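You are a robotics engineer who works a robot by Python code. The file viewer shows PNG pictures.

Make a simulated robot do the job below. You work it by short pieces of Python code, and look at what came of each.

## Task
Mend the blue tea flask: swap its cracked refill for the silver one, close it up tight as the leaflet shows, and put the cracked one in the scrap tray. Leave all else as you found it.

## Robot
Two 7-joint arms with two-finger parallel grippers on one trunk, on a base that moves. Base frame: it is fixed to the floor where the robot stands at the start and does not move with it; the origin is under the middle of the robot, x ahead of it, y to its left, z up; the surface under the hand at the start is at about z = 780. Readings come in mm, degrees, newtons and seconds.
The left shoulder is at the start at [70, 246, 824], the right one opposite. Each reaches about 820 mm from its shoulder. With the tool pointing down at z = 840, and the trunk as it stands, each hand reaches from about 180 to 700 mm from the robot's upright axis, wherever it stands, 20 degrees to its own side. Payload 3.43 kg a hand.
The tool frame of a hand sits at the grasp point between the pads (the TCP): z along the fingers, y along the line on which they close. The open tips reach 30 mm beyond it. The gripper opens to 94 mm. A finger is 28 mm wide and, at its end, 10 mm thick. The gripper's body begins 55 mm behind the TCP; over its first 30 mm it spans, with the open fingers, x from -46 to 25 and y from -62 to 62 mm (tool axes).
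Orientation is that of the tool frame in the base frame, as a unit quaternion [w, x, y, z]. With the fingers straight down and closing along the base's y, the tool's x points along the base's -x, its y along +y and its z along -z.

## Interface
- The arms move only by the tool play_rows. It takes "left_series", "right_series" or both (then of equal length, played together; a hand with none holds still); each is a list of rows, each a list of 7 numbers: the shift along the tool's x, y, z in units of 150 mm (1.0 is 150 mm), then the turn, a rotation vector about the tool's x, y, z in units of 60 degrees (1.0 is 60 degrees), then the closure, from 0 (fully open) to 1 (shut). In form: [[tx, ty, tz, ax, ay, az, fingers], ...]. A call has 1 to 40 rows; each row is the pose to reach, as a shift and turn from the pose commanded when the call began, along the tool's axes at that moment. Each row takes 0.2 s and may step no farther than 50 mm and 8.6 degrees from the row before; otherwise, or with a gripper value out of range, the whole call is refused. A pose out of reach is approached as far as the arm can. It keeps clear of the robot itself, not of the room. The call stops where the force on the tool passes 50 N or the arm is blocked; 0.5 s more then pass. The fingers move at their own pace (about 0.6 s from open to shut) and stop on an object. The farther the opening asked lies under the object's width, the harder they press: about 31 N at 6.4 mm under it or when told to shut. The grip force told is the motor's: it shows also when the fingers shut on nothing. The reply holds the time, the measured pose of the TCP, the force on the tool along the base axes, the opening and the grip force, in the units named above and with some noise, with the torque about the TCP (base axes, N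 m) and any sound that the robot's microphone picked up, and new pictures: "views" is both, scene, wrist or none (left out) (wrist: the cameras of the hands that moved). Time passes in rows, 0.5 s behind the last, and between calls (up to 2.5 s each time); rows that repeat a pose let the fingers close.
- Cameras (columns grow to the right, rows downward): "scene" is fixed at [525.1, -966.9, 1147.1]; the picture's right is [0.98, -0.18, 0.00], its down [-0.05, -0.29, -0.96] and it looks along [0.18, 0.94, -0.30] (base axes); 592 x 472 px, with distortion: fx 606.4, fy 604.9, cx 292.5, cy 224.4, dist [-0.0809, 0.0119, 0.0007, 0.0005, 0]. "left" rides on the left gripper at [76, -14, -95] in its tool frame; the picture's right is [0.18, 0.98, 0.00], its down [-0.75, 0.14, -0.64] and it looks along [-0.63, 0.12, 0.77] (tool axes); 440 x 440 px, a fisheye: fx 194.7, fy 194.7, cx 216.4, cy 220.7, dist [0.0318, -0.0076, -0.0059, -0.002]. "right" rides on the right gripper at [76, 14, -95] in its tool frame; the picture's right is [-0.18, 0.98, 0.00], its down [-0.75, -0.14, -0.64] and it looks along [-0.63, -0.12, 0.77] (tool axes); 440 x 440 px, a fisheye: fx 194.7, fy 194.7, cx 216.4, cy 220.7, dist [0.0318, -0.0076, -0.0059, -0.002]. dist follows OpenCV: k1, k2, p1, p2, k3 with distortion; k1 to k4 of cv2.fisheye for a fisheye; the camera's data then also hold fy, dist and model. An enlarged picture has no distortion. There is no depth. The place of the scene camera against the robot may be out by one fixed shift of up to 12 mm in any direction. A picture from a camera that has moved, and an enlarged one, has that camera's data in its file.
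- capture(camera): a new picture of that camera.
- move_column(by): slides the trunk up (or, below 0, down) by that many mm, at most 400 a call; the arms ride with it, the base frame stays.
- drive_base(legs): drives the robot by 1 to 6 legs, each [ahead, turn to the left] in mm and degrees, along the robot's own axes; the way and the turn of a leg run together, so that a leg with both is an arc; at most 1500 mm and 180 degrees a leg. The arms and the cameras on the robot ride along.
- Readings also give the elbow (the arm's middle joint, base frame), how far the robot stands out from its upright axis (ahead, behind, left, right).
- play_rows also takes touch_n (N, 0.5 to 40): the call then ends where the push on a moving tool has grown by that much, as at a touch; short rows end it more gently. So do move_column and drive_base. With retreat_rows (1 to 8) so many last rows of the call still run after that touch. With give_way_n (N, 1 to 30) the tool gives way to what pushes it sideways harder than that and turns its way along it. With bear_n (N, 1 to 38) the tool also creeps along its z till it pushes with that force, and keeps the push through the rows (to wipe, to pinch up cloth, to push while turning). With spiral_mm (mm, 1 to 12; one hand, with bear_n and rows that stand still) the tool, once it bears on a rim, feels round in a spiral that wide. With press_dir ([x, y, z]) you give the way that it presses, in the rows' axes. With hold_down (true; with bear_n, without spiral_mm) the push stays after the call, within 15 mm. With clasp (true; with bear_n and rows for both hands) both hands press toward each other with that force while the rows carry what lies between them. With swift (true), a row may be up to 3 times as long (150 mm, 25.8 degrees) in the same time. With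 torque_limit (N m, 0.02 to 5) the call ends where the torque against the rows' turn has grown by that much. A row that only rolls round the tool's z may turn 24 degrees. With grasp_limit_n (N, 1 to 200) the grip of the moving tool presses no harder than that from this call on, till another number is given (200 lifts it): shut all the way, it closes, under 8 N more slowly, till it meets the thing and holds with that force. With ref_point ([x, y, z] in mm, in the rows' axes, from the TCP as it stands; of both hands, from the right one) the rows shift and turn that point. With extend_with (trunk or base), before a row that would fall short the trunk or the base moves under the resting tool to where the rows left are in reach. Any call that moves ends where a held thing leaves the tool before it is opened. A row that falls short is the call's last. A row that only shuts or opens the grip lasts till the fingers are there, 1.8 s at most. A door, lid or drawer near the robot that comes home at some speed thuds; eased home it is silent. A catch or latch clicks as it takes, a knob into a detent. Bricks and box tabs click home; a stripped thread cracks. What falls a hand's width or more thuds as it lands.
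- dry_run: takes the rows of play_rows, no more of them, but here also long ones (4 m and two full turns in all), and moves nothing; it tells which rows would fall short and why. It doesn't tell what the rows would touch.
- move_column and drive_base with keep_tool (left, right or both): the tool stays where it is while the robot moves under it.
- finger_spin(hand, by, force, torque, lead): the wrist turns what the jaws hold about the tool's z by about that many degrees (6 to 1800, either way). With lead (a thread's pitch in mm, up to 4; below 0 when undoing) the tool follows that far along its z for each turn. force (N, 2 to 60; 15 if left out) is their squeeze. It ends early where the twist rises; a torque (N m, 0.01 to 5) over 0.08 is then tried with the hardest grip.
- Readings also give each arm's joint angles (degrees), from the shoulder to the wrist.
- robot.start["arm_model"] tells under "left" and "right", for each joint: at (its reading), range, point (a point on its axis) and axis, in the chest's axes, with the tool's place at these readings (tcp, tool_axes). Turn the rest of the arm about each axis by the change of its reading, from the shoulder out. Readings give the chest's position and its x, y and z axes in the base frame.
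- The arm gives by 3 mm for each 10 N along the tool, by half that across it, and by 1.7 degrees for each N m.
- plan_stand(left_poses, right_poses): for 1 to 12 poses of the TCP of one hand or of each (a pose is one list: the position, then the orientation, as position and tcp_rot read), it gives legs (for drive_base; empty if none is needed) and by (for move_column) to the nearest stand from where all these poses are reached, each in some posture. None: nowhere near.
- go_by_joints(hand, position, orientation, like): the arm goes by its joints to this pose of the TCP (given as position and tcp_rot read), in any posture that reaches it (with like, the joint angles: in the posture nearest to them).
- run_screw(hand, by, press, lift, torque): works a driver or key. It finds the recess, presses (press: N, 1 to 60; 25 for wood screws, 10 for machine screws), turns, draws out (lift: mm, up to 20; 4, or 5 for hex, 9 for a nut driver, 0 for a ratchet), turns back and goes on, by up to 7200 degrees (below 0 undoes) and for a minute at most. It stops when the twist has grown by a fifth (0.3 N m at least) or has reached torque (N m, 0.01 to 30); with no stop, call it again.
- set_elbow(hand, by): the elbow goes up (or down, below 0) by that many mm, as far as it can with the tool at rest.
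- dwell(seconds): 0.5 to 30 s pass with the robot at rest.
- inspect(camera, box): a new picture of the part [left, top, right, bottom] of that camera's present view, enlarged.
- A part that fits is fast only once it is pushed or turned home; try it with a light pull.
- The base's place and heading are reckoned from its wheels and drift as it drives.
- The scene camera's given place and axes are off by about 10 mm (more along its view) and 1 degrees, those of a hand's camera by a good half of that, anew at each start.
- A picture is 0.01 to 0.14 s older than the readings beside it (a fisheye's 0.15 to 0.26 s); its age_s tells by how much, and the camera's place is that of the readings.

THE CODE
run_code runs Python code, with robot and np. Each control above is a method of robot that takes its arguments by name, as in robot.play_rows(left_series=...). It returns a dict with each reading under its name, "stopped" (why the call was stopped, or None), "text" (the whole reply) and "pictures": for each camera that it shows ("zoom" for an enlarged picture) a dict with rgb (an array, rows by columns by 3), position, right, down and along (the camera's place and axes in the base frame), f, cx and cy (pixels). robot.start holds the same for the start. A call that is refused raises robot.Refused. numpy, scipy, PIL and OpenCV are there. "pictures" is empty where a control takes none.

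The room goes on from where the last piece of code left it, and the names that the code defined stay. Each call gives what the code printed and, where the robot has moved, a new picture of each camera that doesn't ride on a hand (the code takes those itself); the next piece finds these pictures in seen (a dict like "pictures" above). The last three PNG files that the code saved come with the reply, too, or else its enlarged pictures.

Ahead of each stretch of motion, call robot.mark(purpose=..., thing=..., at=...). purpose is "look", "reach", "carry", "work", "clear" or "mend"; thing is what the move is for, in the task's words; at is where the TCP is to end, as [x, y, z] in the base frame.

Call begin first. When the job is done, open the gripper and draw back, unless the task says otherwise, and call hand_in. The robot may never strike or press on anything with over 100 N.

Request:
begin()

```text
The code runs in /workdir/runs/start0.
t: 0.0
left_position: [527.0, 246.1, 1018.6]
left_tcp_rot: [0.001, 0.0, 1.0, 0.0]
left_contact_force: [-0.4, 0.4, 0.3]
left_ft_torque: [0.03, 0.02, 0.01]
left_opening: 94.0
left_grasp_force: 0.1
left_joint angles: [154.4, 5.2, 11.5, 46.4, 43.8, -140.0, 58.9]
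left_elbow: [219.2, 264.3, 1072.1]
right_position: [376.9, -195.7, 1035.6]
right_tcp_rot: [0.001, -0.001, 1.0, 0.001]
right_contact_force: [0.7, -0.5, -0.2]
right_ft_torque: [0.01, 0.0, -0.02]
right_opening: 94.0
right_grasp_force: 0.0
right_joint angles: [169.6, 31.2, 50.3, 83.3, 28.6, -146.1, 98.3]
right_elbow: [135.1, -377.3, 1075.9]
trunk travel left (down, up): [-404.0, 436.0]
robot x, y, heading: [1.8, 3.6, -0.4]
stands out: [587.0, 272.0, 323.0, 457.0]
chest position: [-0.3, 0.5, 824.0]
chest axes: [[1.0, 0.0, -0.0001], [0.0, 1.0, 0.0], [0.0001, 0.0, 1.0]]
at 0 s; pictures: scene
```

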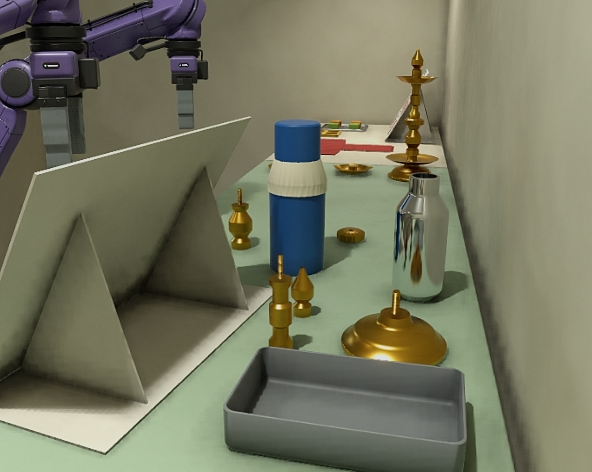

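```python
from PIL import Image
import cv2, json
print(robot.start.keys())
print(robot.start['arm_model'])
def save(p,name,scale=1):
    im=Image.fromarray(p['rgb'])
    if scale!=1: im=im.resize((int(im.width*scale),int(im.height*scale)),Image.LANCZOS)
    im.save(name)
P={}
for c in ['scene','left','right']:
    r=robot.capture(camera=c)
    P[c]=r['pictures'][c]
    save(P[c],c+'.png',2)
    print(c,{k:v for k,v in P[c].items() if k!='rgb'})
```

```text
dict_keys(['stopped', 'text', 't', 'left_position', 'left_tcp_rot', 'left_contact_force', 'left_ft_torque', 'left_opening', 'left_grasp_force', 'left_joint angles', 'left_elbow', 'right_position', 'right_tcp_rot', 'right_contact_force', 'right_ft_torque', 'right_opening', 'right_grasp_force', 'right_joint angles', 'right_elbow', 'trunk travel left (down, up)', 'robot x, y, heading', 'stands out', 'chest position', 'chest axes', 'pictures', 'arm_model'])
{'left': {'at': [154.39, 5.18, 11.48, 46.37, 43.84, -139.99, 58.86], 'range': [[-66.0, 170.0], [-23.0, 147.0], [-147.0, 147.0], [2.0, 144.0], [-164.0, 164.0], [-164.0, 164.0], [-172.0, 172.0]], 'point': [[69.9, 177.1, 0.1], [69.9, 246.3, 0.1], [107.3, 254.1, 78.1], [221.0, 266.5, 248.0], [312.8, 263.8, 310.4], [527.1, 245.4, 384.3], [527.2, 245.4, 329.3]], 'axis': [[0.0, -1.0, 0.0], [-0.9018, 0.0, 0.4322], [-0.4304, -0.0902, -0.8981], [0.1413, 0.976, -0.1658], [-0.9423, 0.0813, -0.3248], [-0.7416, -0.4477, 0.4996], [-0.0007, -0.0001, 1.0]], 'slides': [False, False, False, False, False, False, False], 'tcp': [527.3, 245.4, 194.3], 'tool_axes': [[-1.0, 0.0003, -0.0007], [0.0003, 1.0, 0.0001], [0.0007, 0.0001, -1.0]]}, 'right': {'at': [169.6, 31.18, 50.34, 83.28, 28.61, -146.07, 98.28], 'range': [[-66.0, 170.0], [-23.0, 147.0], [-147.0, 147.0], [2.0, 144.0], [-164.0, 164.0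], [-164.0, 164.0], [-172.0, 172.0]], 'point': [[69.9, -177.1, 0.1], [69.9, -246.3, 0.1], [83.3, -291.2, 73.2], [135.3, -376.6, 251.9], [213.8, -330.6, 315.7], [375.9, -195.6, 400.7], [376.0, -195.6, 345.7]], 'axis': [[0.0, -1.0, 0.0], [0.9836, 0.0, -0.1804], [0.1543, -0.5177, 0.8415], [-0.6976, 0.546, 0.4639], [0.7129, 0.5936, 0.3735], [0.8573, 0.1269, -0.4989], [0.0013, 0.001, -1.0]], 'slides': [False, False, False, False, False, False, False], 'tcp': [376.1, -195.5, 210.7], 'tool_axes': [[-1.0, -0.0021, -0.0013], [-0.0021, 1.0, 0.001], [0.0013, 0.001, -1.0]]}}
scene {'position': array([ 525.1, -966.9, 1147.1]), 'right': array([ 0.9829, -0.184 ,  0.    ]), 'down': array([-0.0545, -0.2909, -0.9552]), 'along': array([ 0.1758,  0.9389, -0.296 ]), 'f': 606.4, 'cx': 292.5, 'cy': 224.4, 'fy': 604.9, 'dist': array([-0.0809,  0.0119,  0.0007,  0.0005,  0.    ]), 'model': 'radial', 'age_s': 0.113}
left {'position': array([ 451. ,  231.8, 1112.4]), 'right': array([-1.84e-01,  9.83e-01, -7.00e-04]), 'down': array([0.7529, 0.1415, 0.6427]), 'along': array([ 0.6318,  0.1178, -0.7662]), 'f': 194.7, 'cx': 216.4, 'cy': 220.7, 'fy': 194.7, 'dist': array([ 0.0318, -0.0076, -0.0059, -0.002 ]), 'model': 'fisheye', 'age_s': 0.257}
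right {'position': array([ 301.3, -181.1, 1131.4]), 'right': array([0.1818, 0.9834, 0.0018]), 'down': array([ 0.7536, -0.1404,  0.6422]), 'along': array([ 0.6318, -0.1153, -0.7665]), 'f': 194.7, 'cx': 216.4, 'cy': 220.7, 'fy': 194.7, 'dist': array([ 0.0318, -0.0076, -0.0059, -0.002 ]), 'model': 'fisheye', 'age_s': 0.197}
at 0 s; pictures: scene.png, left.png, right.png
```

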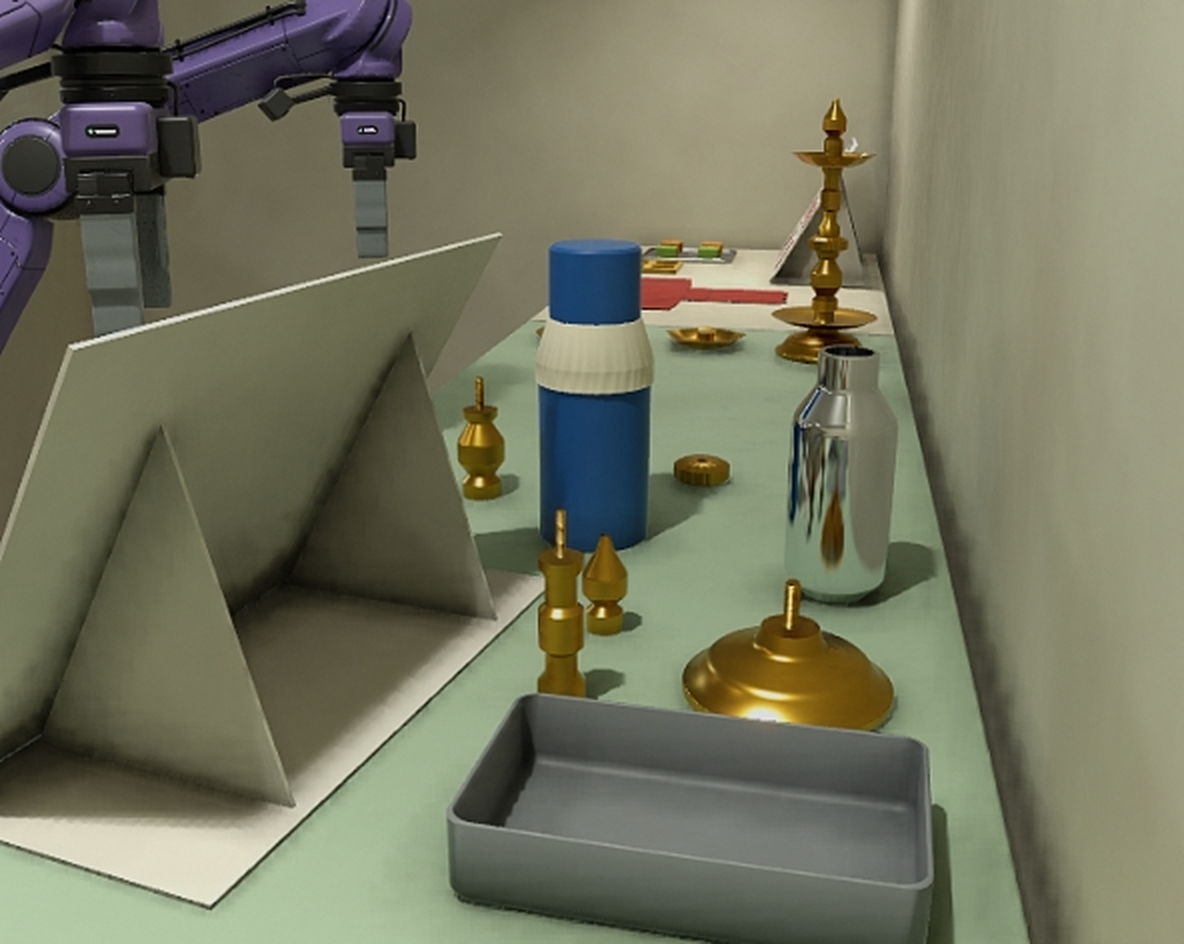

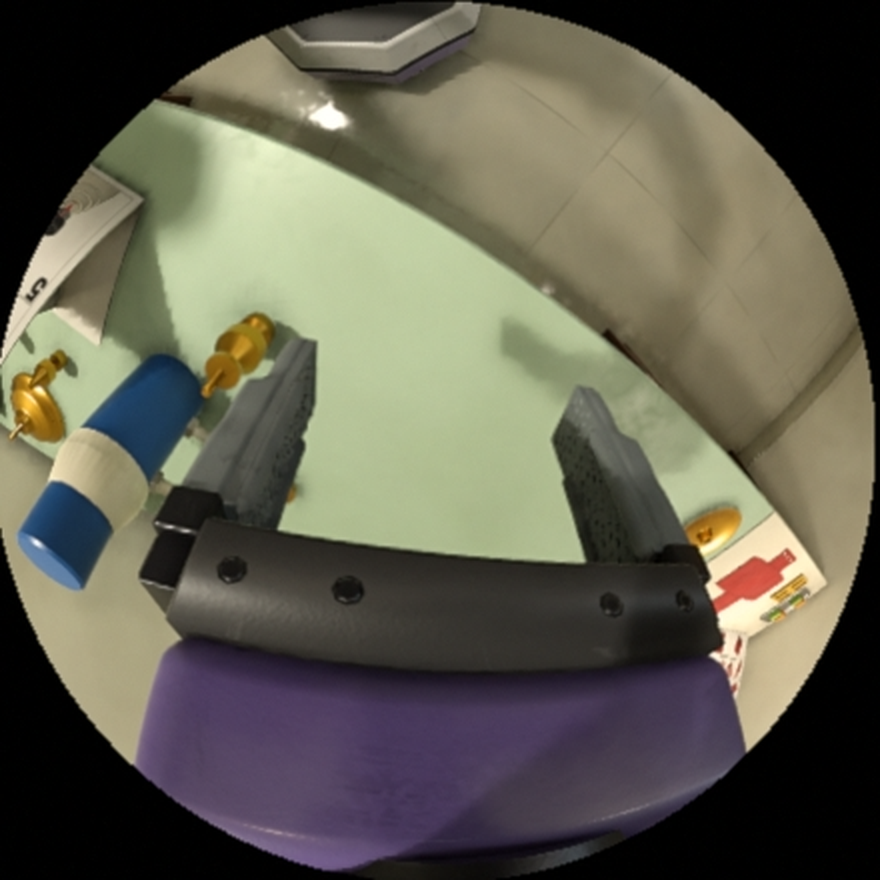

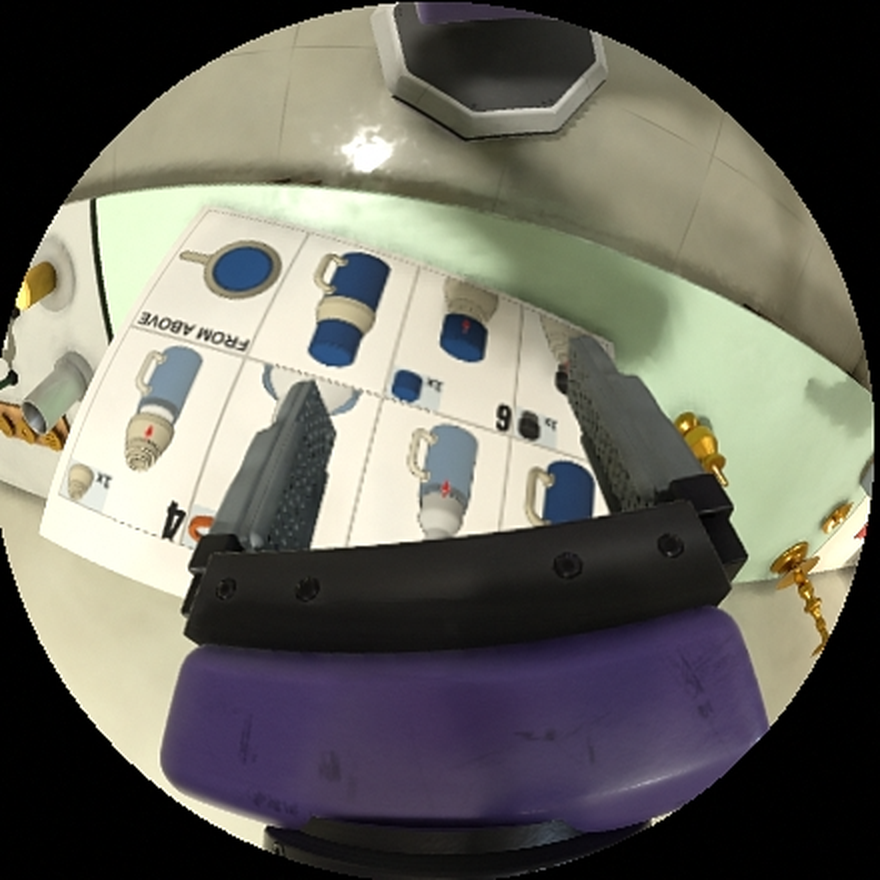

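```python
def insp(cam,box,name,rot=False,scale=1):
    r=robot.inspect(camera=cam,box=box)
    p=r['pictures']['zoom']
    im=Image.fromarray(p['rgb'])
    if rot: im=im.rotate(180)
    if scale!=1: im=im.resize((int(im.width*scale),int(im.height*scale)),Image.LANCZOS)
    im.save(name)
    return p
p=insp('right',[10,90,200,290],'z1.png',True,2)
print({k:v for k,v in p.items() if k!='rgb'},p['rgb'].shape)
p=insp('right',[150,100,330,280],'z2.png',True,2)
p=insp('left',[0,60,160,300],'z3.png',True,2)
```

```text
{'position': array([ 301.3, -181.1, 1131.4]), 'right': array([0.1818, 0.9834, 0.0018]), 'down': array([ 0.7536, -0.1404,  0.6422]), 'along': array([ 0.6318, -0.1153, -0.7665]), 'f': 158.4, 'cx': 339.6, 'cy': 339.6, 'age_s': 0.197} (440, 440, 3)
at 0 s; pictures: z1.png, z2.png, z3.png
```

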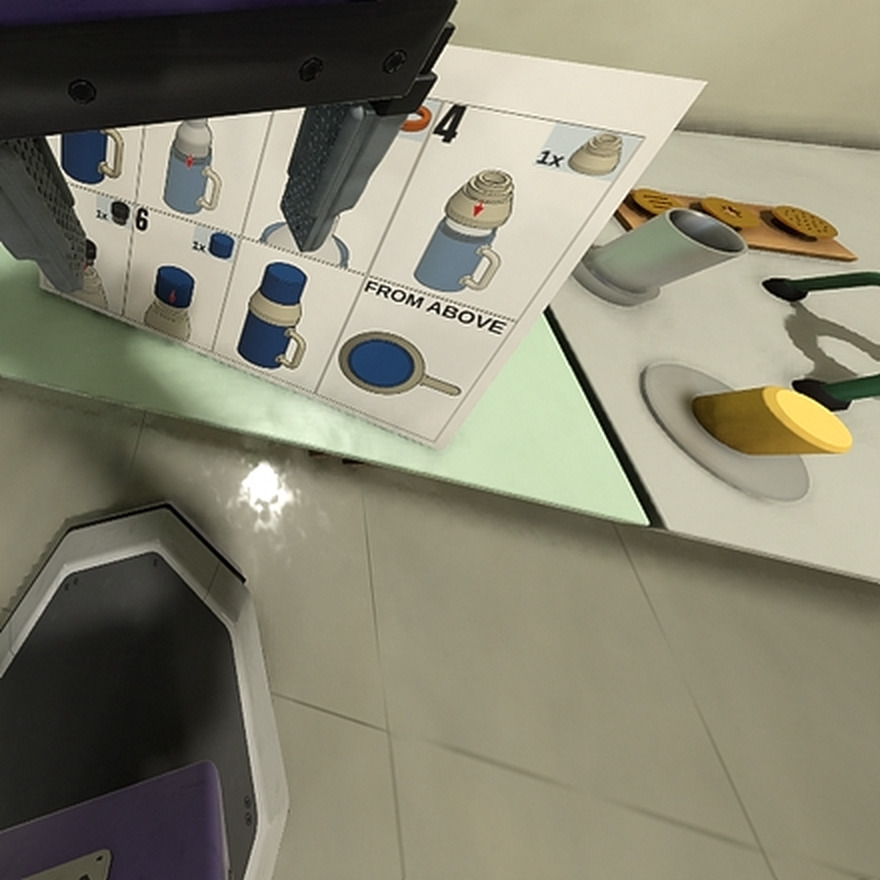

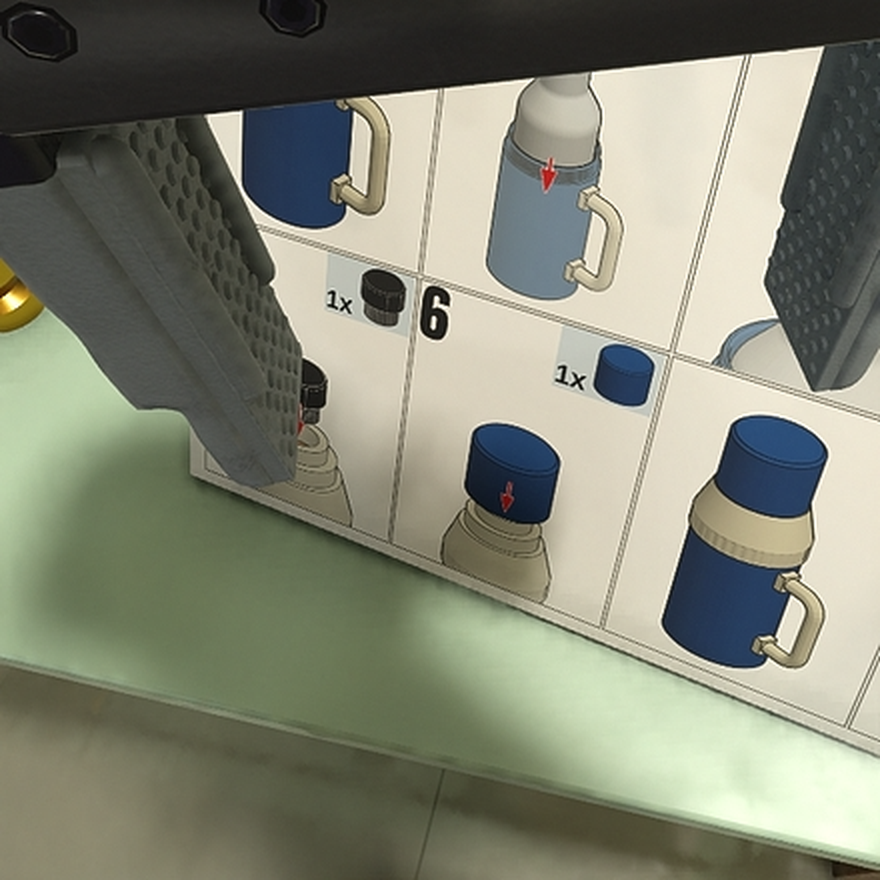

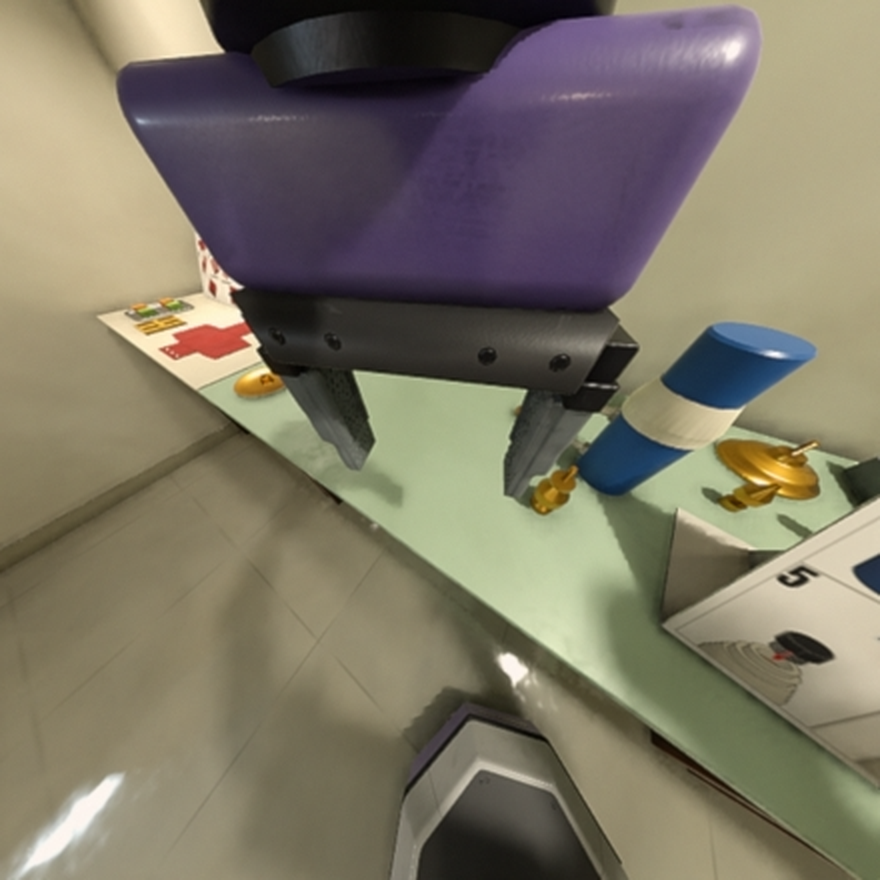

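```python
from scipy.spatial.transform import Rotation as R, Slerp
def ray(p,u,v):
    m=p.get('model')
    f=p['f']; fy=p.get('fy',f)
    K=np.array([[f,0,p['cx']],[0,fy,p['cy']],[0,0,1.]])
    pt=np.array([[[u,v]]],float)
    if m=='fisheye':
        xd=(u-p['cx'])/f; yd=(v-p['cy'])/fy; td=np.hypot(xd,yd); k=p['dist']; t=td
        for i in range(30):
            t=t-(t*(1+k[0]*t**2+k[1]*t**4+k[2]*t**6+k[3]*t**8)-td)/(1+3*k[0]*t**2+5*k[1]*t**4+7*k[2]*t**6+9*k[3]*t**8)
        s=np.sin(t)/max(td,1e-9); c=np.array([xd*s,yd*s,np.cos(t)])
    elif m=='radial':
        x,y=cv2.undistortPoints(pt,K,np.array(p['dist']))[0,0]; c=np.array([x,y,1])
    else:
        c=np.array([(u-p['cx'])/f,(v-p['cy'])/fy,1])
    d=c[0]*np.array(p['right'])+c[1]*np.array(p['down'])+c[2]*np.array(p['along'])
    return np.array(p['position'],float),d/np.linalg.norm(d)
def onz(p,u,v,z=780):
    o,d=ray(p,u,v); return o+d*(z-o[2])/d[2]
def proj(p,X):
    X=np.atleast_2d(np.array(X,float))-p['position']
    c=np.stack([X@p['right'],X@p['down'],X@p['along']],1)
    m=p.get('model'); f=p['f']; fy=p.get('fy',f)
    if m=='fisheye':
        r=np.hypot(c[:,0],c[:,1]); t=np.arctan2(r,c[:,2]); k=p['dist']
        td=t*(1+k[0]*t**2+k[1]*t**4+k[2]*t**6+k[3]*t**8)
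        x=c[:,0]/r*td; y=c[:,1]/r*td
    else:
        x=c[:,0]/c[:,2]; y=c[:,1]/c[:,2]
        if m=='radial':
            k1,k2,p1,p2,k3=p['dist']; r2=x*x+y*y; g=1+k1*r2+k2*r2**2+k3*r2**3
            x,y=x*g+2*p1*x*y+p2*(r2+2*x*x), y*g+p1*(r2+2*y*y)+2*p2*x*y
    return np.stack([f*x+p['cx'],fy*y+p['cy']],1)
def tri(rays):
    A=np.zeros((3,3));b=np.zeros(3)
    for o,d in rays:
        M=np.eye(3)-np.outer(d,d);A+=M;b+=M@o
    X=np.linalg.solve(A,b)
    return X,[float(np.linalg.norm(np.cross(X-o,d))) for o,d in rays]
np.set_printoptions(precision=1,suppress=True)
Z1=insp('scene',[215,110,385,280],'z1.png',scale=2)
Z2=insp('scene',[335,160,485,310],'z2.png',scale=2)
Z3=insp('left',[5,150,155,300],'z3.png',scale=2)
for z in (Z1,Z2,Z3): print(z['f'],z['cx'],z['cy'],z['rgb'].shape)
S=P['scene']
for n,(u,v) in dict(flaskfront=(297,275),silverfront=(417,301),brassA=(241,248),nut=(351,240),cone=(302,315),stem=(281,350),lampbase=(394,345),board1=(106,454),board2=(272,288),tray1=(226,447),tablewall=(515,471),tablewall2=(447,170),tablefar=(268,160),edge=(225,190)).items():
    print(n,onz(S,u,v))
```

```text
1687.8 275.0 320.7 (476, 592, 3)
1903.3 -75.7 204.4 (476, 592, 3)
102.6 219.8 219.8 (440, 440, 3)
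flaskfront [699.4 -75.2 780. ]
silverfront [ 851.8 -207.1  780. ]
brassA [624.4  72.  780. ]
nut [833.4  79.1 780. ]
cone [ 678.1 -221.2  780. ]
stem [ 633.2 -312.9  780. ]
lampbase [ 773.8 -326.9  780. ]
board1 [ 440.4 -479.2  780. ]
board2 [ 651.8 -120.2  780. ]
tray1 [ 551.2 -487.4  780. ]
tablewall [ 801.1 -571.3  780. ]
tablewall2 [1282.9  641.5  780. ]
tablefar [793.3 880.9 780. ]
edge [630.4 516.1 780. ]
at 0 s; pictures: z1.png, z2.png, z3.png
```

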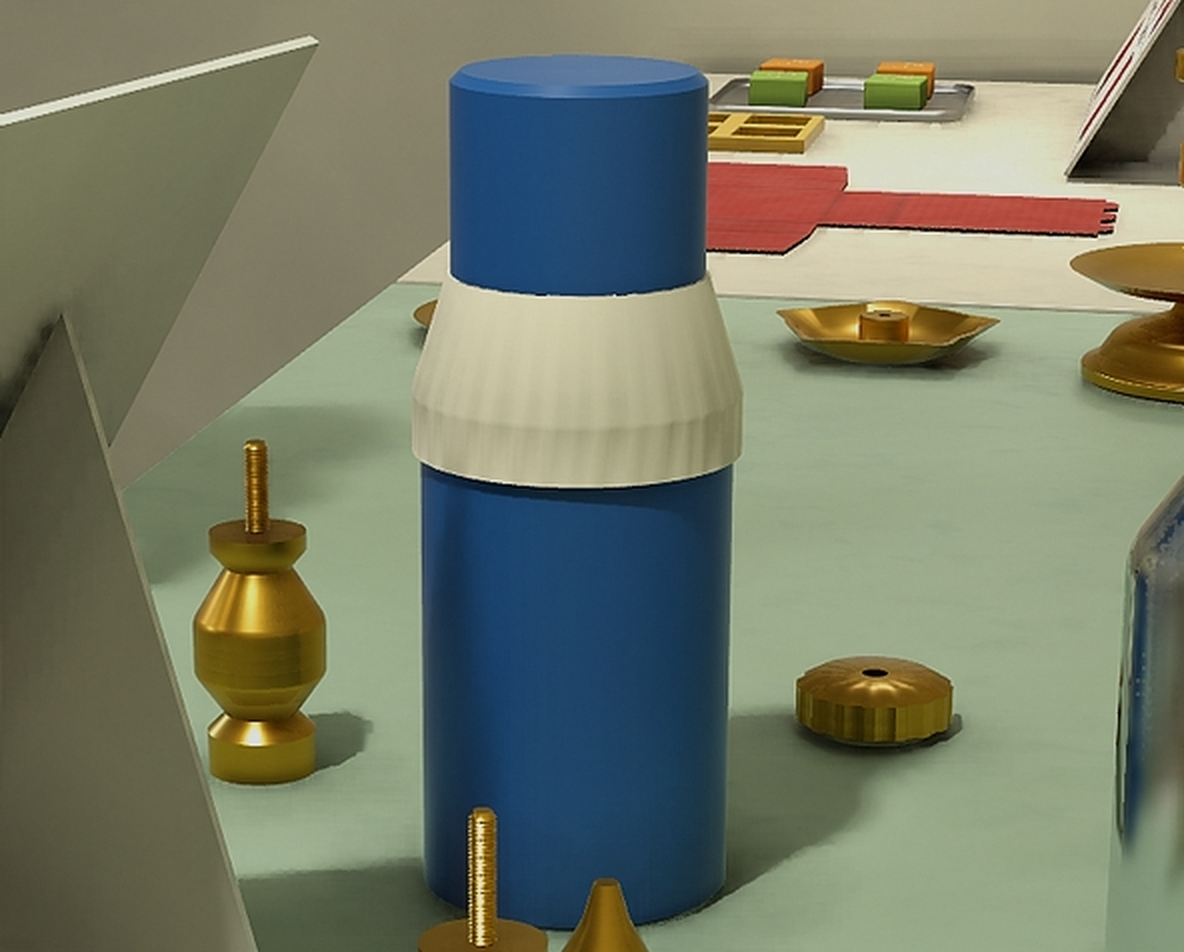

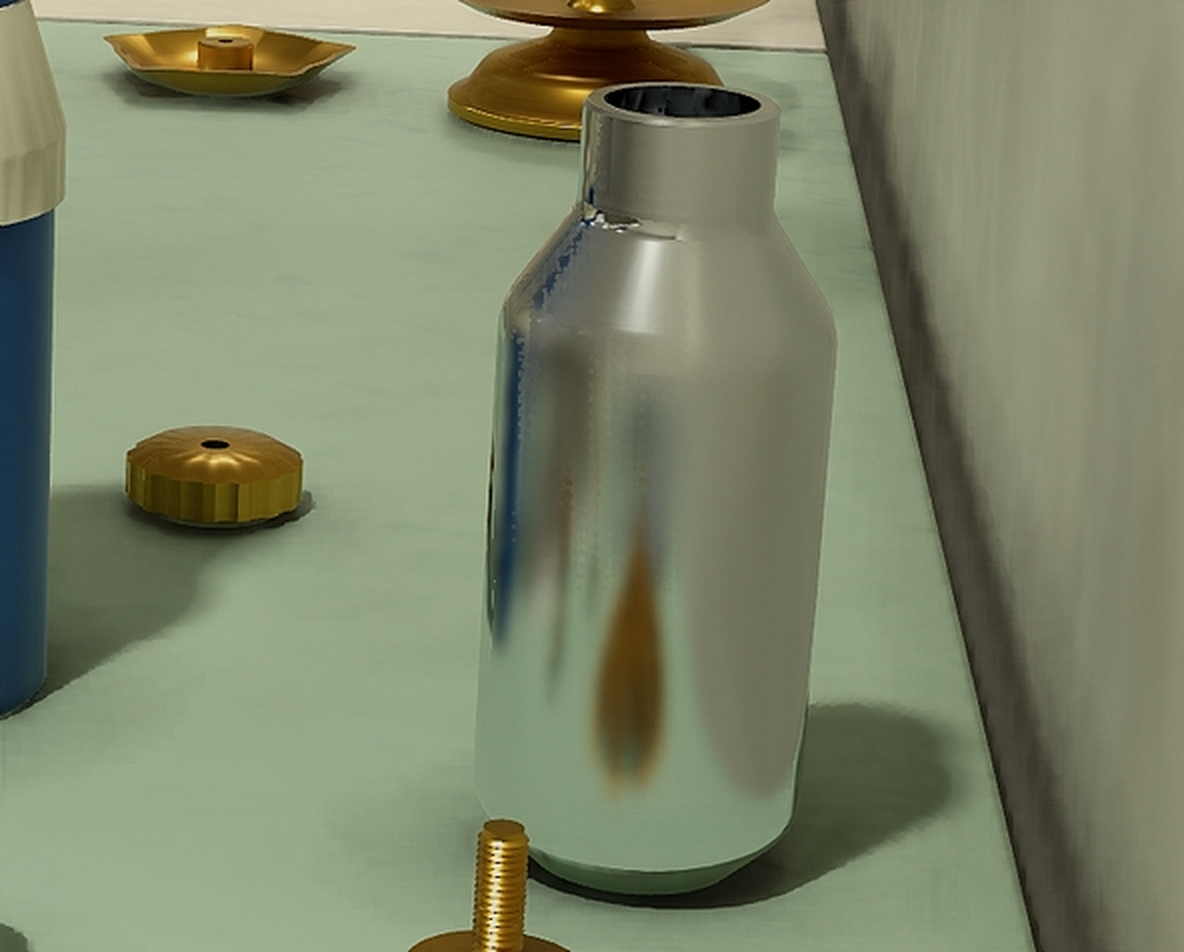

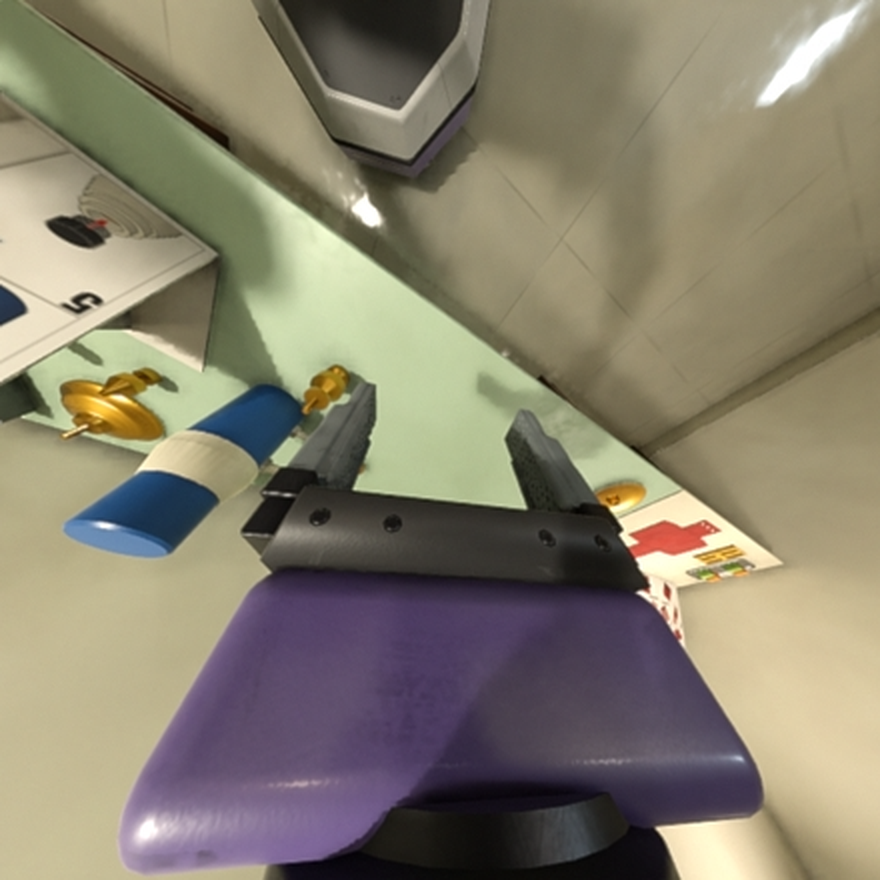

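```python
Z4=insp('left',[50,165,135,270],'z1.png',True,2)
print({k:v for k,v in Z4.items() if k!='rgb'})
Z5=insp('scene',[200,270,490,471],'z2.png',False,2)
def circ(c,r,z,n=90):
    t=np.linspace(0,2*np.pi,n); return np.stack([c[0]+r*np.cos(t),c[1]+r*np.sin(t),np.full(n,z)],1)
from scipy.optimize import least_squares
def ext(p,c,r,z):
    q=(proj(p,circ(c,r,z,720))+0.5)*2-0.5
    return q[:,0].min(),q[:,0].max(),q[:,1].min(),q[:,1].max()
# flask bottom
s=least_squares(lambda x:(np.array(ext(Z1,x[:2],x[2],780))[[0,1,3]]-[424,726,931]),[707,-35,43],diff_step=1e-3);print(s.x,s.fun)
c=s.x[:2]
for n,o in dict(shoulder_bot=[412,743,488],shoulder_mid=[411,744,428],shoulder_top=[446,711,296],cup_top=[448,708,97]).items():
    s=least_squares(lambda x:(np.array(ext(Z1,c,x[0],x[1]))[[0,1,3]]-o),[43,900],diff_step=1e-3);print(n,s.x,s.fun)
s=least_squares(lambda x:(np.array(ext(Z2,x[:2],x[2],790))[[0,1,3]]-[474,797,872]),[860,-175,36],diff_step=1e-3);print(s.x,s.fun)
c=s.x[:2]
for n,o in dict(sh=[500,838,372],neckb=[580,776,224],top=[583,782,123]).items():
    s=least_squares(lambda x:(np.array(ext(Z2,c,x[0],x[1]))[[0,1,3]]-o),[43,900],diff_step=1e-3);print(n,s.x,s.fun)
L=P['left'];Rr=P['right']
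for u,v in [(160,100),(330,160),(530,280),(730,455)]: print('edge L',onz(L,u/2,v/2))
for u,v in [(100,198),(300,184),(520,220),(760,315)]: print('edge R',onz(Rr,u/2,v/2))
print('board corners', onz(L,143/2,198/2),onz(L,100/2,345/2),onz(Rr,205/2,205/2),onz(Rr,613/2,343/2))
print('brassA',onz(L,258/2,328/2),'flask',onz(L,168/2,385/2))
print('brassA tip',tri([ray(L,205/2,394/2),ray(Z1,255/2,441/2)]))
print('cup top',tri([ray(L,52/2,562/2),ray(Z1,578/2,71/2)]))
```

```text
{'position': array([ 451. ,  231.8, 1112.4]), 'right': array([-0.2,  1. , -0. ]), 'down': array([0.8, 0.1, 0.6]), 'along': array([ 0.6,  0.1, -0.8]), 'f': 602.1, 'cx': 702.7, 'cy': 234.2, 'age_s': 0.257}
[706.9 -35.5  45.4] [-0. -0.  0.]
shoulder_bot [ 47.8 912.3] [-1.5 -1.5 -0. ]
shoulder_mid [ 47.8 929.3] [-1.4 -1.4 -0. ]
shoulder_top [ 37.7 963.9] [-2.1 -2.1 -0. ]
cup_top [  36.4 1018.1] [-1.2 -1.2 -0. ]
[ 861.6 -181.3   37.5] [0. 0. 0.]
sh [ 37.7 908.9] [-1.5 -1.4 -0.2]
neckb [ 21.7 938.2] [-3.2 -3.1 -0.4]
top [ 21.8 960.9] [-1.2 -1.1 -0.1]
edge L [391.2 -18.7 780. ]
edge L [456.4 150.4 780. ]
edge L [528.7 332.5 780. ]
edge L [672.1 701.5 780. ]
edge R [ 206.5 -511.5  780. ]
edge R [ 288.4 -293.3  780. ]
edge R [ 358.9 -114.3  780. ]
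edge R [471.3 177.7 780. ]
board corners [486.9 -33.2 780. ] [ 652.1 -128.1  780. ] [ 273.9 -388.3  780. ] [493.4 -24.2 780. ]
brassA [615.9  91.  780. ] flask [698.1 -31.9 780. ]
brassA tip (array([624.7,  86.5, 886.9]), [1.6288895622660795, 1.6288895622662427])
cup top (array([ 708.2,  -32.1, 1019.8]), [0.27199908281934526, 0.2719990828191726])
at 0 s; pictures: z1.png, z2.png
```

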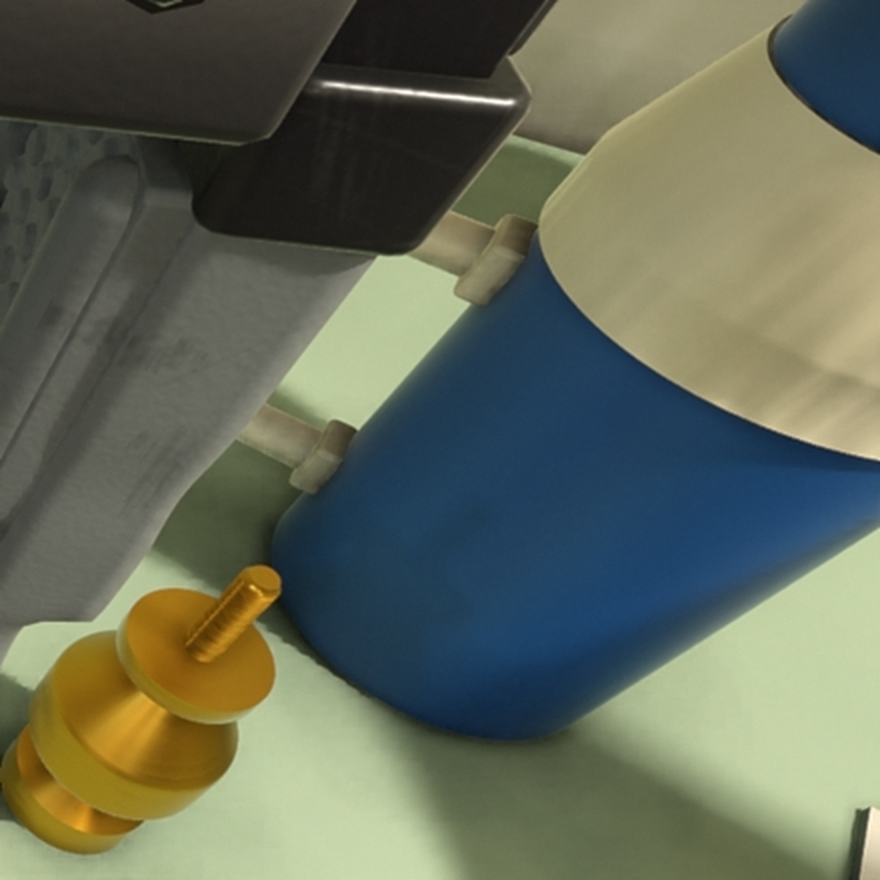

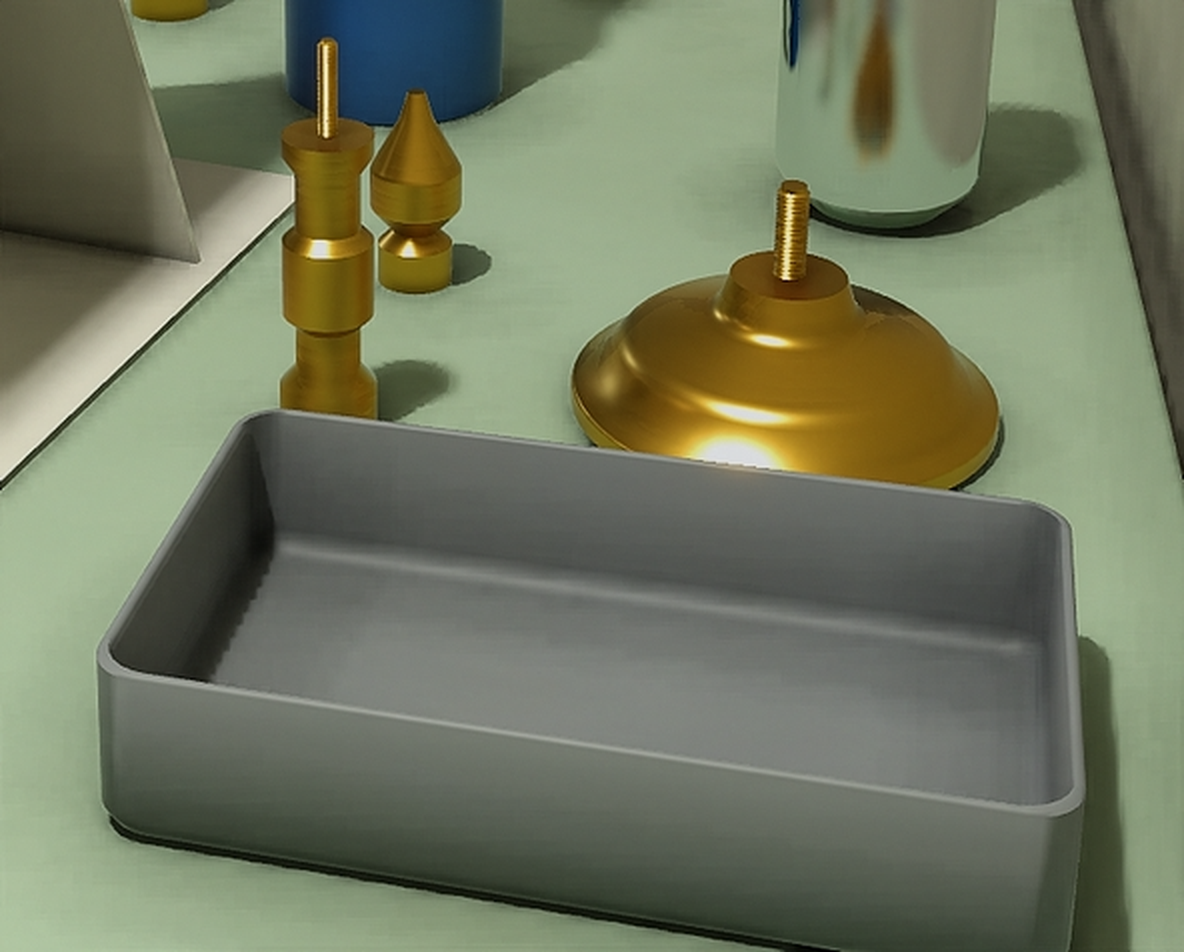

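```python
Z6=insp('right',[170,0,320,120],'z1.png',False,2)
Z7=insp('left',[110,0,250,90],'z2.png',False,2)
Z8=insp('scene',[0,0,240,190],'z3.png',False,2)
print(proj(S,L['position']),proj(S,Rr['position']),proj(S,robot.start['left_position']),proj(S,robot.start['right_position']))
print(proj(Z8,[[527,246.1-50,1018.6-30],[527,246.1+50,1018.6-30],[376.9,-195.7+50,1005.6]])*2)
print('leaflet top right',tri([ray(Rr,40/2,535/2),ray(S,35,173)]))
for z in (1000,1020,1040,1060): print(onz(S,250,117,z),onz(S,35,173,z))
```

```text
[[136.   58.7]] [[-13.1  56.1]] [[179.2 106.9]] [[ 57.5 135. ]]
[[897.2 636.8]
 [895.  604.9]
 [347.7 759.4]]
leaflet top right (array([ 406.9, -467.3, 1044.5]), [1.5426007147647176, 1.5426007147646295])
[ 661.2  206.5 1000. ] [ 357.1 -247.6 1000. ]
[ 642.7   47.  1020. ] [ 380.  -345.4 1020. ]
[ 624.2 -112.6 1040. ] [ 402.8 -443.2 1040. ]
[ 605.7 -272.1 1060. ] [ 425.7 -541.  1060. ]
at 0 s; pictures: z1.png, z2.png, z3.png
```

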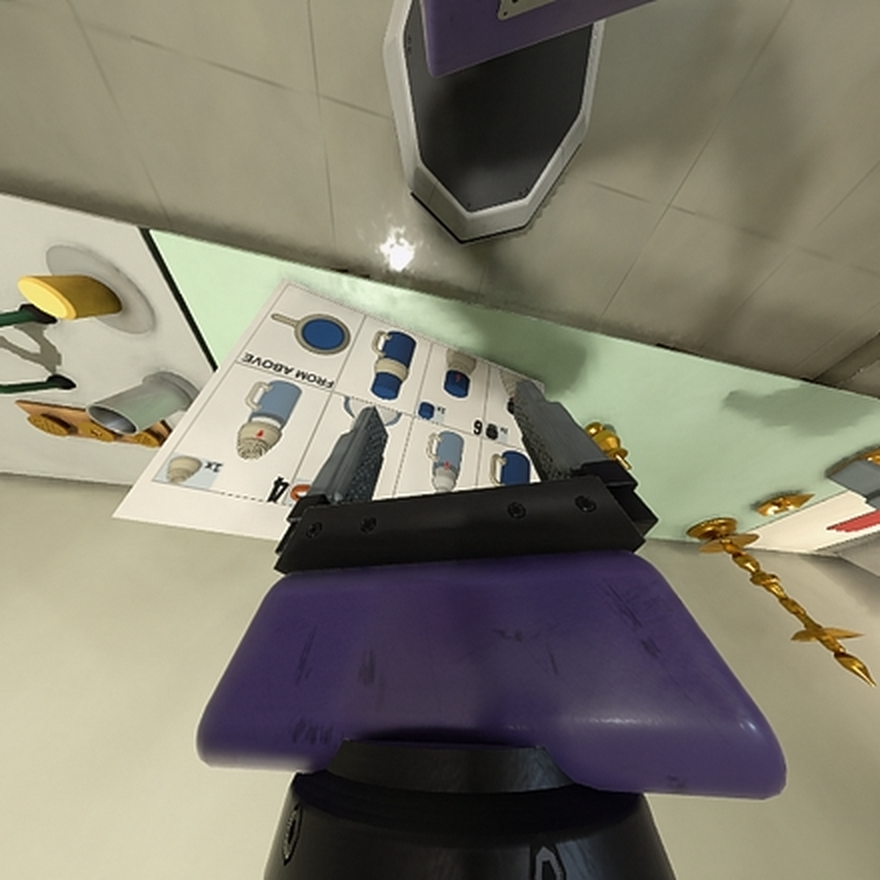

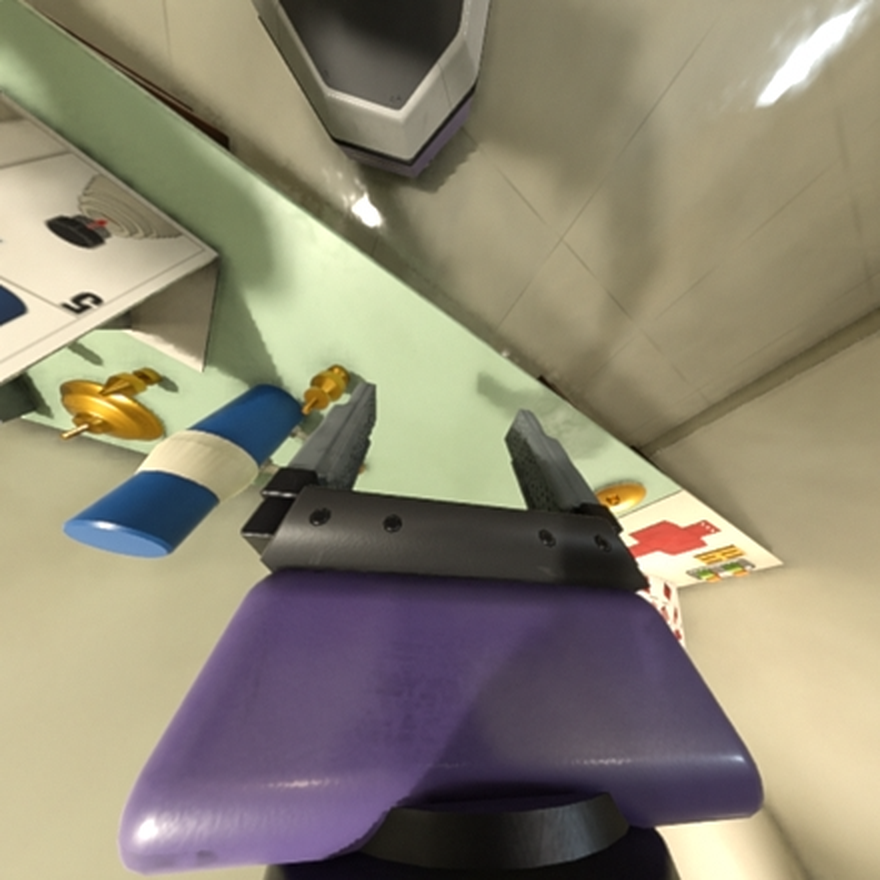

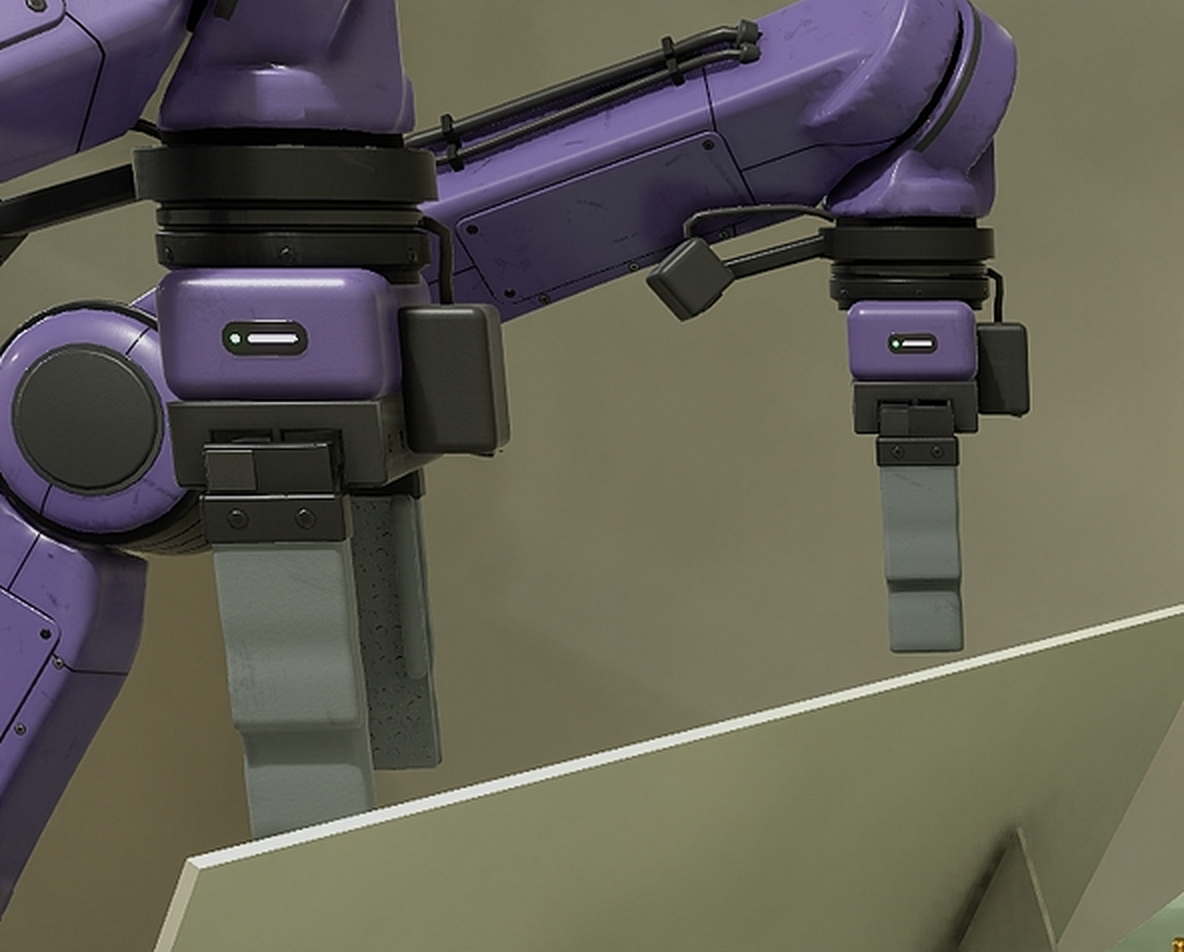

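```python
def zr(u,v,n=880): return ((n-1-u+0.5)/2-0.5,(n-1-v+0.5)/2-0.5)
pts=np.array([onz(Z4,*zr(u,v)) for u,v in [(273,560),(290,620),(330,668),(400,712),(470,738),(520,741),(560,728)]])
s=least_squares(lambda x:np.hypot(pts[:,0]-x[0],pts[:,1]-x[1])-x[2],[700,-30,45]);print(s.x,s.fun)
c=s.x[:2]
for u,v in [(478,255),(312,450),(430,235),(250,420)]:
    o,d=ray(Z4,*zr(u,v))
    for a in (60,70,80,90):
        n=np.array([-np.sin(np.radians(a)),np.cos(np.radians(a)),0])
        t=(np.r_[c,0]-o)@n/(d@n);X=o+t*d
        print((u,v),a,'r',np.hypot(*(X[:2]-c)).round(1),'z',X[2].round(1))
print('base tip',tri([ray(Z6,462/2,241/2),ray(Z7,410/2,166/2)]),tri([ray(Z6,470/2,213/2),ray(Z7,403/2,111/2)]))
AM=robot.start['arm_model']
def fk(side,q,full=False):
    m=AM[side]; T=np.eye(4); pts=[]
    for i in range(7):
        p=np.array(m['point'][i]);a=np.array(m['axis'][i]);a=a/np.linalg.norm(a)
        pts.append(T[:3,:3]@p+T[:3,3])
        Rm=R.from_rotvec(a*np.radians(q[i]-m['at'][i])).as_matrix()
        Ti=np.eye(4);Ti[:3,:3]=Rm;Ti[:3,3]=p-Rm@p
        T=T@Ti
    pos=T[:3,:3]@np.array(m['tcp'])+T[:3,3]; Rt=T[:3,:3]@np.array(m['tool_axes']).T
    return (pos,Rt,np.array(pts)) if full else (pos,Rt)
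for sd in AM:
    pt=np.array(AM[sd]['point']);print(np.linalg.norm(pt[3]-pt[1]),np.linalg.norm(pt[5]-pt[3]))
    q=list(AM[sd]['at'])
    for e in (2,20,30,45,60,90,144):
        q[3]=e;pp=fk(sd,q,True)[2];print(e,np.linalg.norm(pp[5]-pp[1]).round(),end='; ')
def Rdown(yaw):
    return R.from_euler('z',yaw,degrees=True).as_matrix()@np.diag([-1.,1,-1])
def quat(M):
    x,y,z,w=R.from_matrix(M).as_quat();return [w,x,y,z]
def Rside(a,tilt):
    h=np.array([np.cos(np.radians(a)),np.sin(np.radians(a)),0]);t=np.radians(tilt)
    z=-h*np.cos(t)+np.array([0,0,-1])*np.sin(t); x=-h*np.sin(t)+np.array([0,0,1])*np.cos(t)
    return np.stack([x,np.cross(z,x),z],1)
r=robot.plan_stand(left_poses=[[718,50,860]+quat(Rside(76,25))],right_poses=[[697,-30,980]+quat(Rdown(0)),[697,-30,1130]+quat(Rdown(0)),[850,-178,960]+quat(Rdown(0)),[850,-178,1100]+quat(Rdown(0)),[670,-460,960]+quat(Rdown(0)),[830,-60,812]+quat(Rdown(0))])
print(r['text'])
```

```text
[700.6 -28.9  44.9] [-0.3  0.4  0.5 -0.8  0.   0.2  0. ]
(478, 255) 60 r 53.6 z 898.5
(478, 255) 70 r 55.7 z 904.5
(478, 255) 80 r 60.0 z 911.2
(478, 255) 90 r 67.2 z 919.3
(312, 450) 60 r 53.1 z 816.8
(312, 450) 70 r 55.3 z 825.0
(312, 450) 80 r 59.5 z 834.1
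(312, 450) 90 r 66.6 z 845.2
(430, 235) 60 r 65.1 z 898.7
(430, 235) 70 r 67.4 z 905.9
(430, 235) 80 r 72.0 z 913.9
(430, 235) 90 r 80.0 z 923.4
(250, 420) 60 r 71.8 z 816.7
(250, 420) 70 r 74.0 z 827.7
(250, 420) 80 r 78.9 z 839.7
(250, 420) 90 r 87.2 z 853.9
base tip (array([ 167.1,   -3.3, -442. ]), [56.26877034130318, 56.26877034130321]) (array([ 110. ,    7. , -156.4]), [47.11589252494621, 47.11589252494621])
291.02175176436555 335.7381569020716
2 625.0; 20 625.0; 30 618.0; 45 599.0; 60 570.0; 90 484.0; 144 253.0; 290.96132045342387 335.84341589496734
2 625.0; 20 625.0; 30 618.0; 45 599.0; 60 571.0; 90 484.0; 144 253.0; legs: [[0.0, 14.0], [309.2, 0.0], [0.0, -14.0]]
by: 300.0
at 0 s; pictures: scene
```

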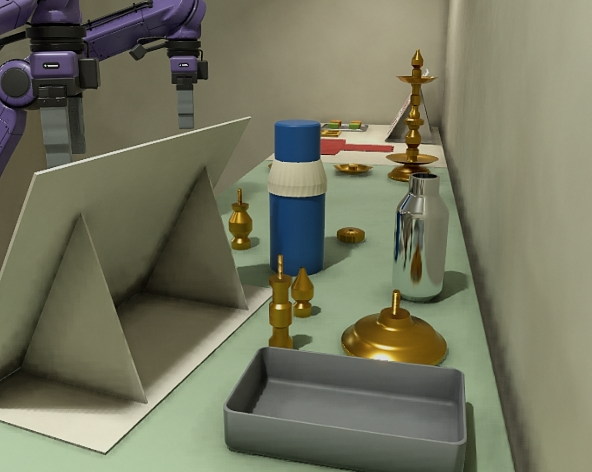

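```python
for z in (300,400,500,600,700): print(z,'chest corner',onz(Z6,437/2,77/2,z),onz(Z6,650/2,1/2,z),'plate',onz(Z6,500/2,20/2,z), 'side',onz(Z6,420/2,1/2,z))
for z in (150,200,250,300): print(z,[onz(Z6,u/2,v/2,z) for u,v in [(470,213),(528,197),(420,172),(579,120)]],[onz(Z7,u/2,v/2,z) for u,v in [(403,111),(330,90),(456,42)]])
Z9=insp('right',[195,0,300,50],'z1.png',False,2)
print(Z9['f'])
```

```text
300 chest corner [  -5.7 -128.5  300. ] [ -7. 283. 300.] plate [-40.9   3.3 300. ] side [ -85.9 -145.8  300. ]
400 chest corner [  31.2 -134.8  400. ] [ 30.1 227.2 400. ] plate [  0.3 -18.8 400. ] side [ -39.3 -150.   400. ]
500 chest corner [  68.1 -141.1  500. ] [ 67.2 171.4 500. ] plate [ 41.4 -41.  500. ] side [   7.2 -154.3  500. ]
600 chest corner [ 105.1 -147.5  600. ] [104.2 115.5 600. ] plate [ 82.6 -63.2 600. ] side [  53.8 -158.5  600. ]
700 chest corner [ 142.  -153.8  700. ] [141.3  59.7 700. ] plate [123.8 -85.4 700. ] side [ 100.4 -162.8  700. ]
150 [array([185.9, -57.8, 150. ]), array([184.9, 124.2, 150. ]), array([  76. , -197.1,  150. ]), array([ 68.7, 247.7, 150. ])] [array([161. ,  79.5, 150. ]), array([ 165.2, -103.5,  150. ]), array([ 48.3, 194.6, 150. ])]
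200 [array([191.8, -64. , 200. ]), array([190.9, 108.6, 200. ]), array([  87.4, -196.3,  200. ]), array([ 80.6, 225.9, 200. ])] [array([176. ,  87.4, 200. ]), array([180. , -86.1, 200. ]), array([ 69.2, 196.5, 200. ])]
250 [array([197.7, -70.3, 250. ]), array([196.8,  93.1, 250. ]), array([  98.9, -195.5,  250. ]), array([ 92.4, 204. , 250. ])] [array([191.1,  95.3, 250. ]), array([194.9, -68.7, 250. ]), array([ 90.1, 198.4, 250. ])]
300 [array([203.6, -76.6, 300. ]), array([202.7,  77.5, 300. ]), array([ 110.4, -194.6,  300. ]), array([104.3, 182.2, 300. ])] [array([206.2, 103.2, 300. ]), array([209.7, -51.2, 300. ]), array([111.1, 200.4, 300. ])]
102.6
at 0 s; pictures: z1.png
```

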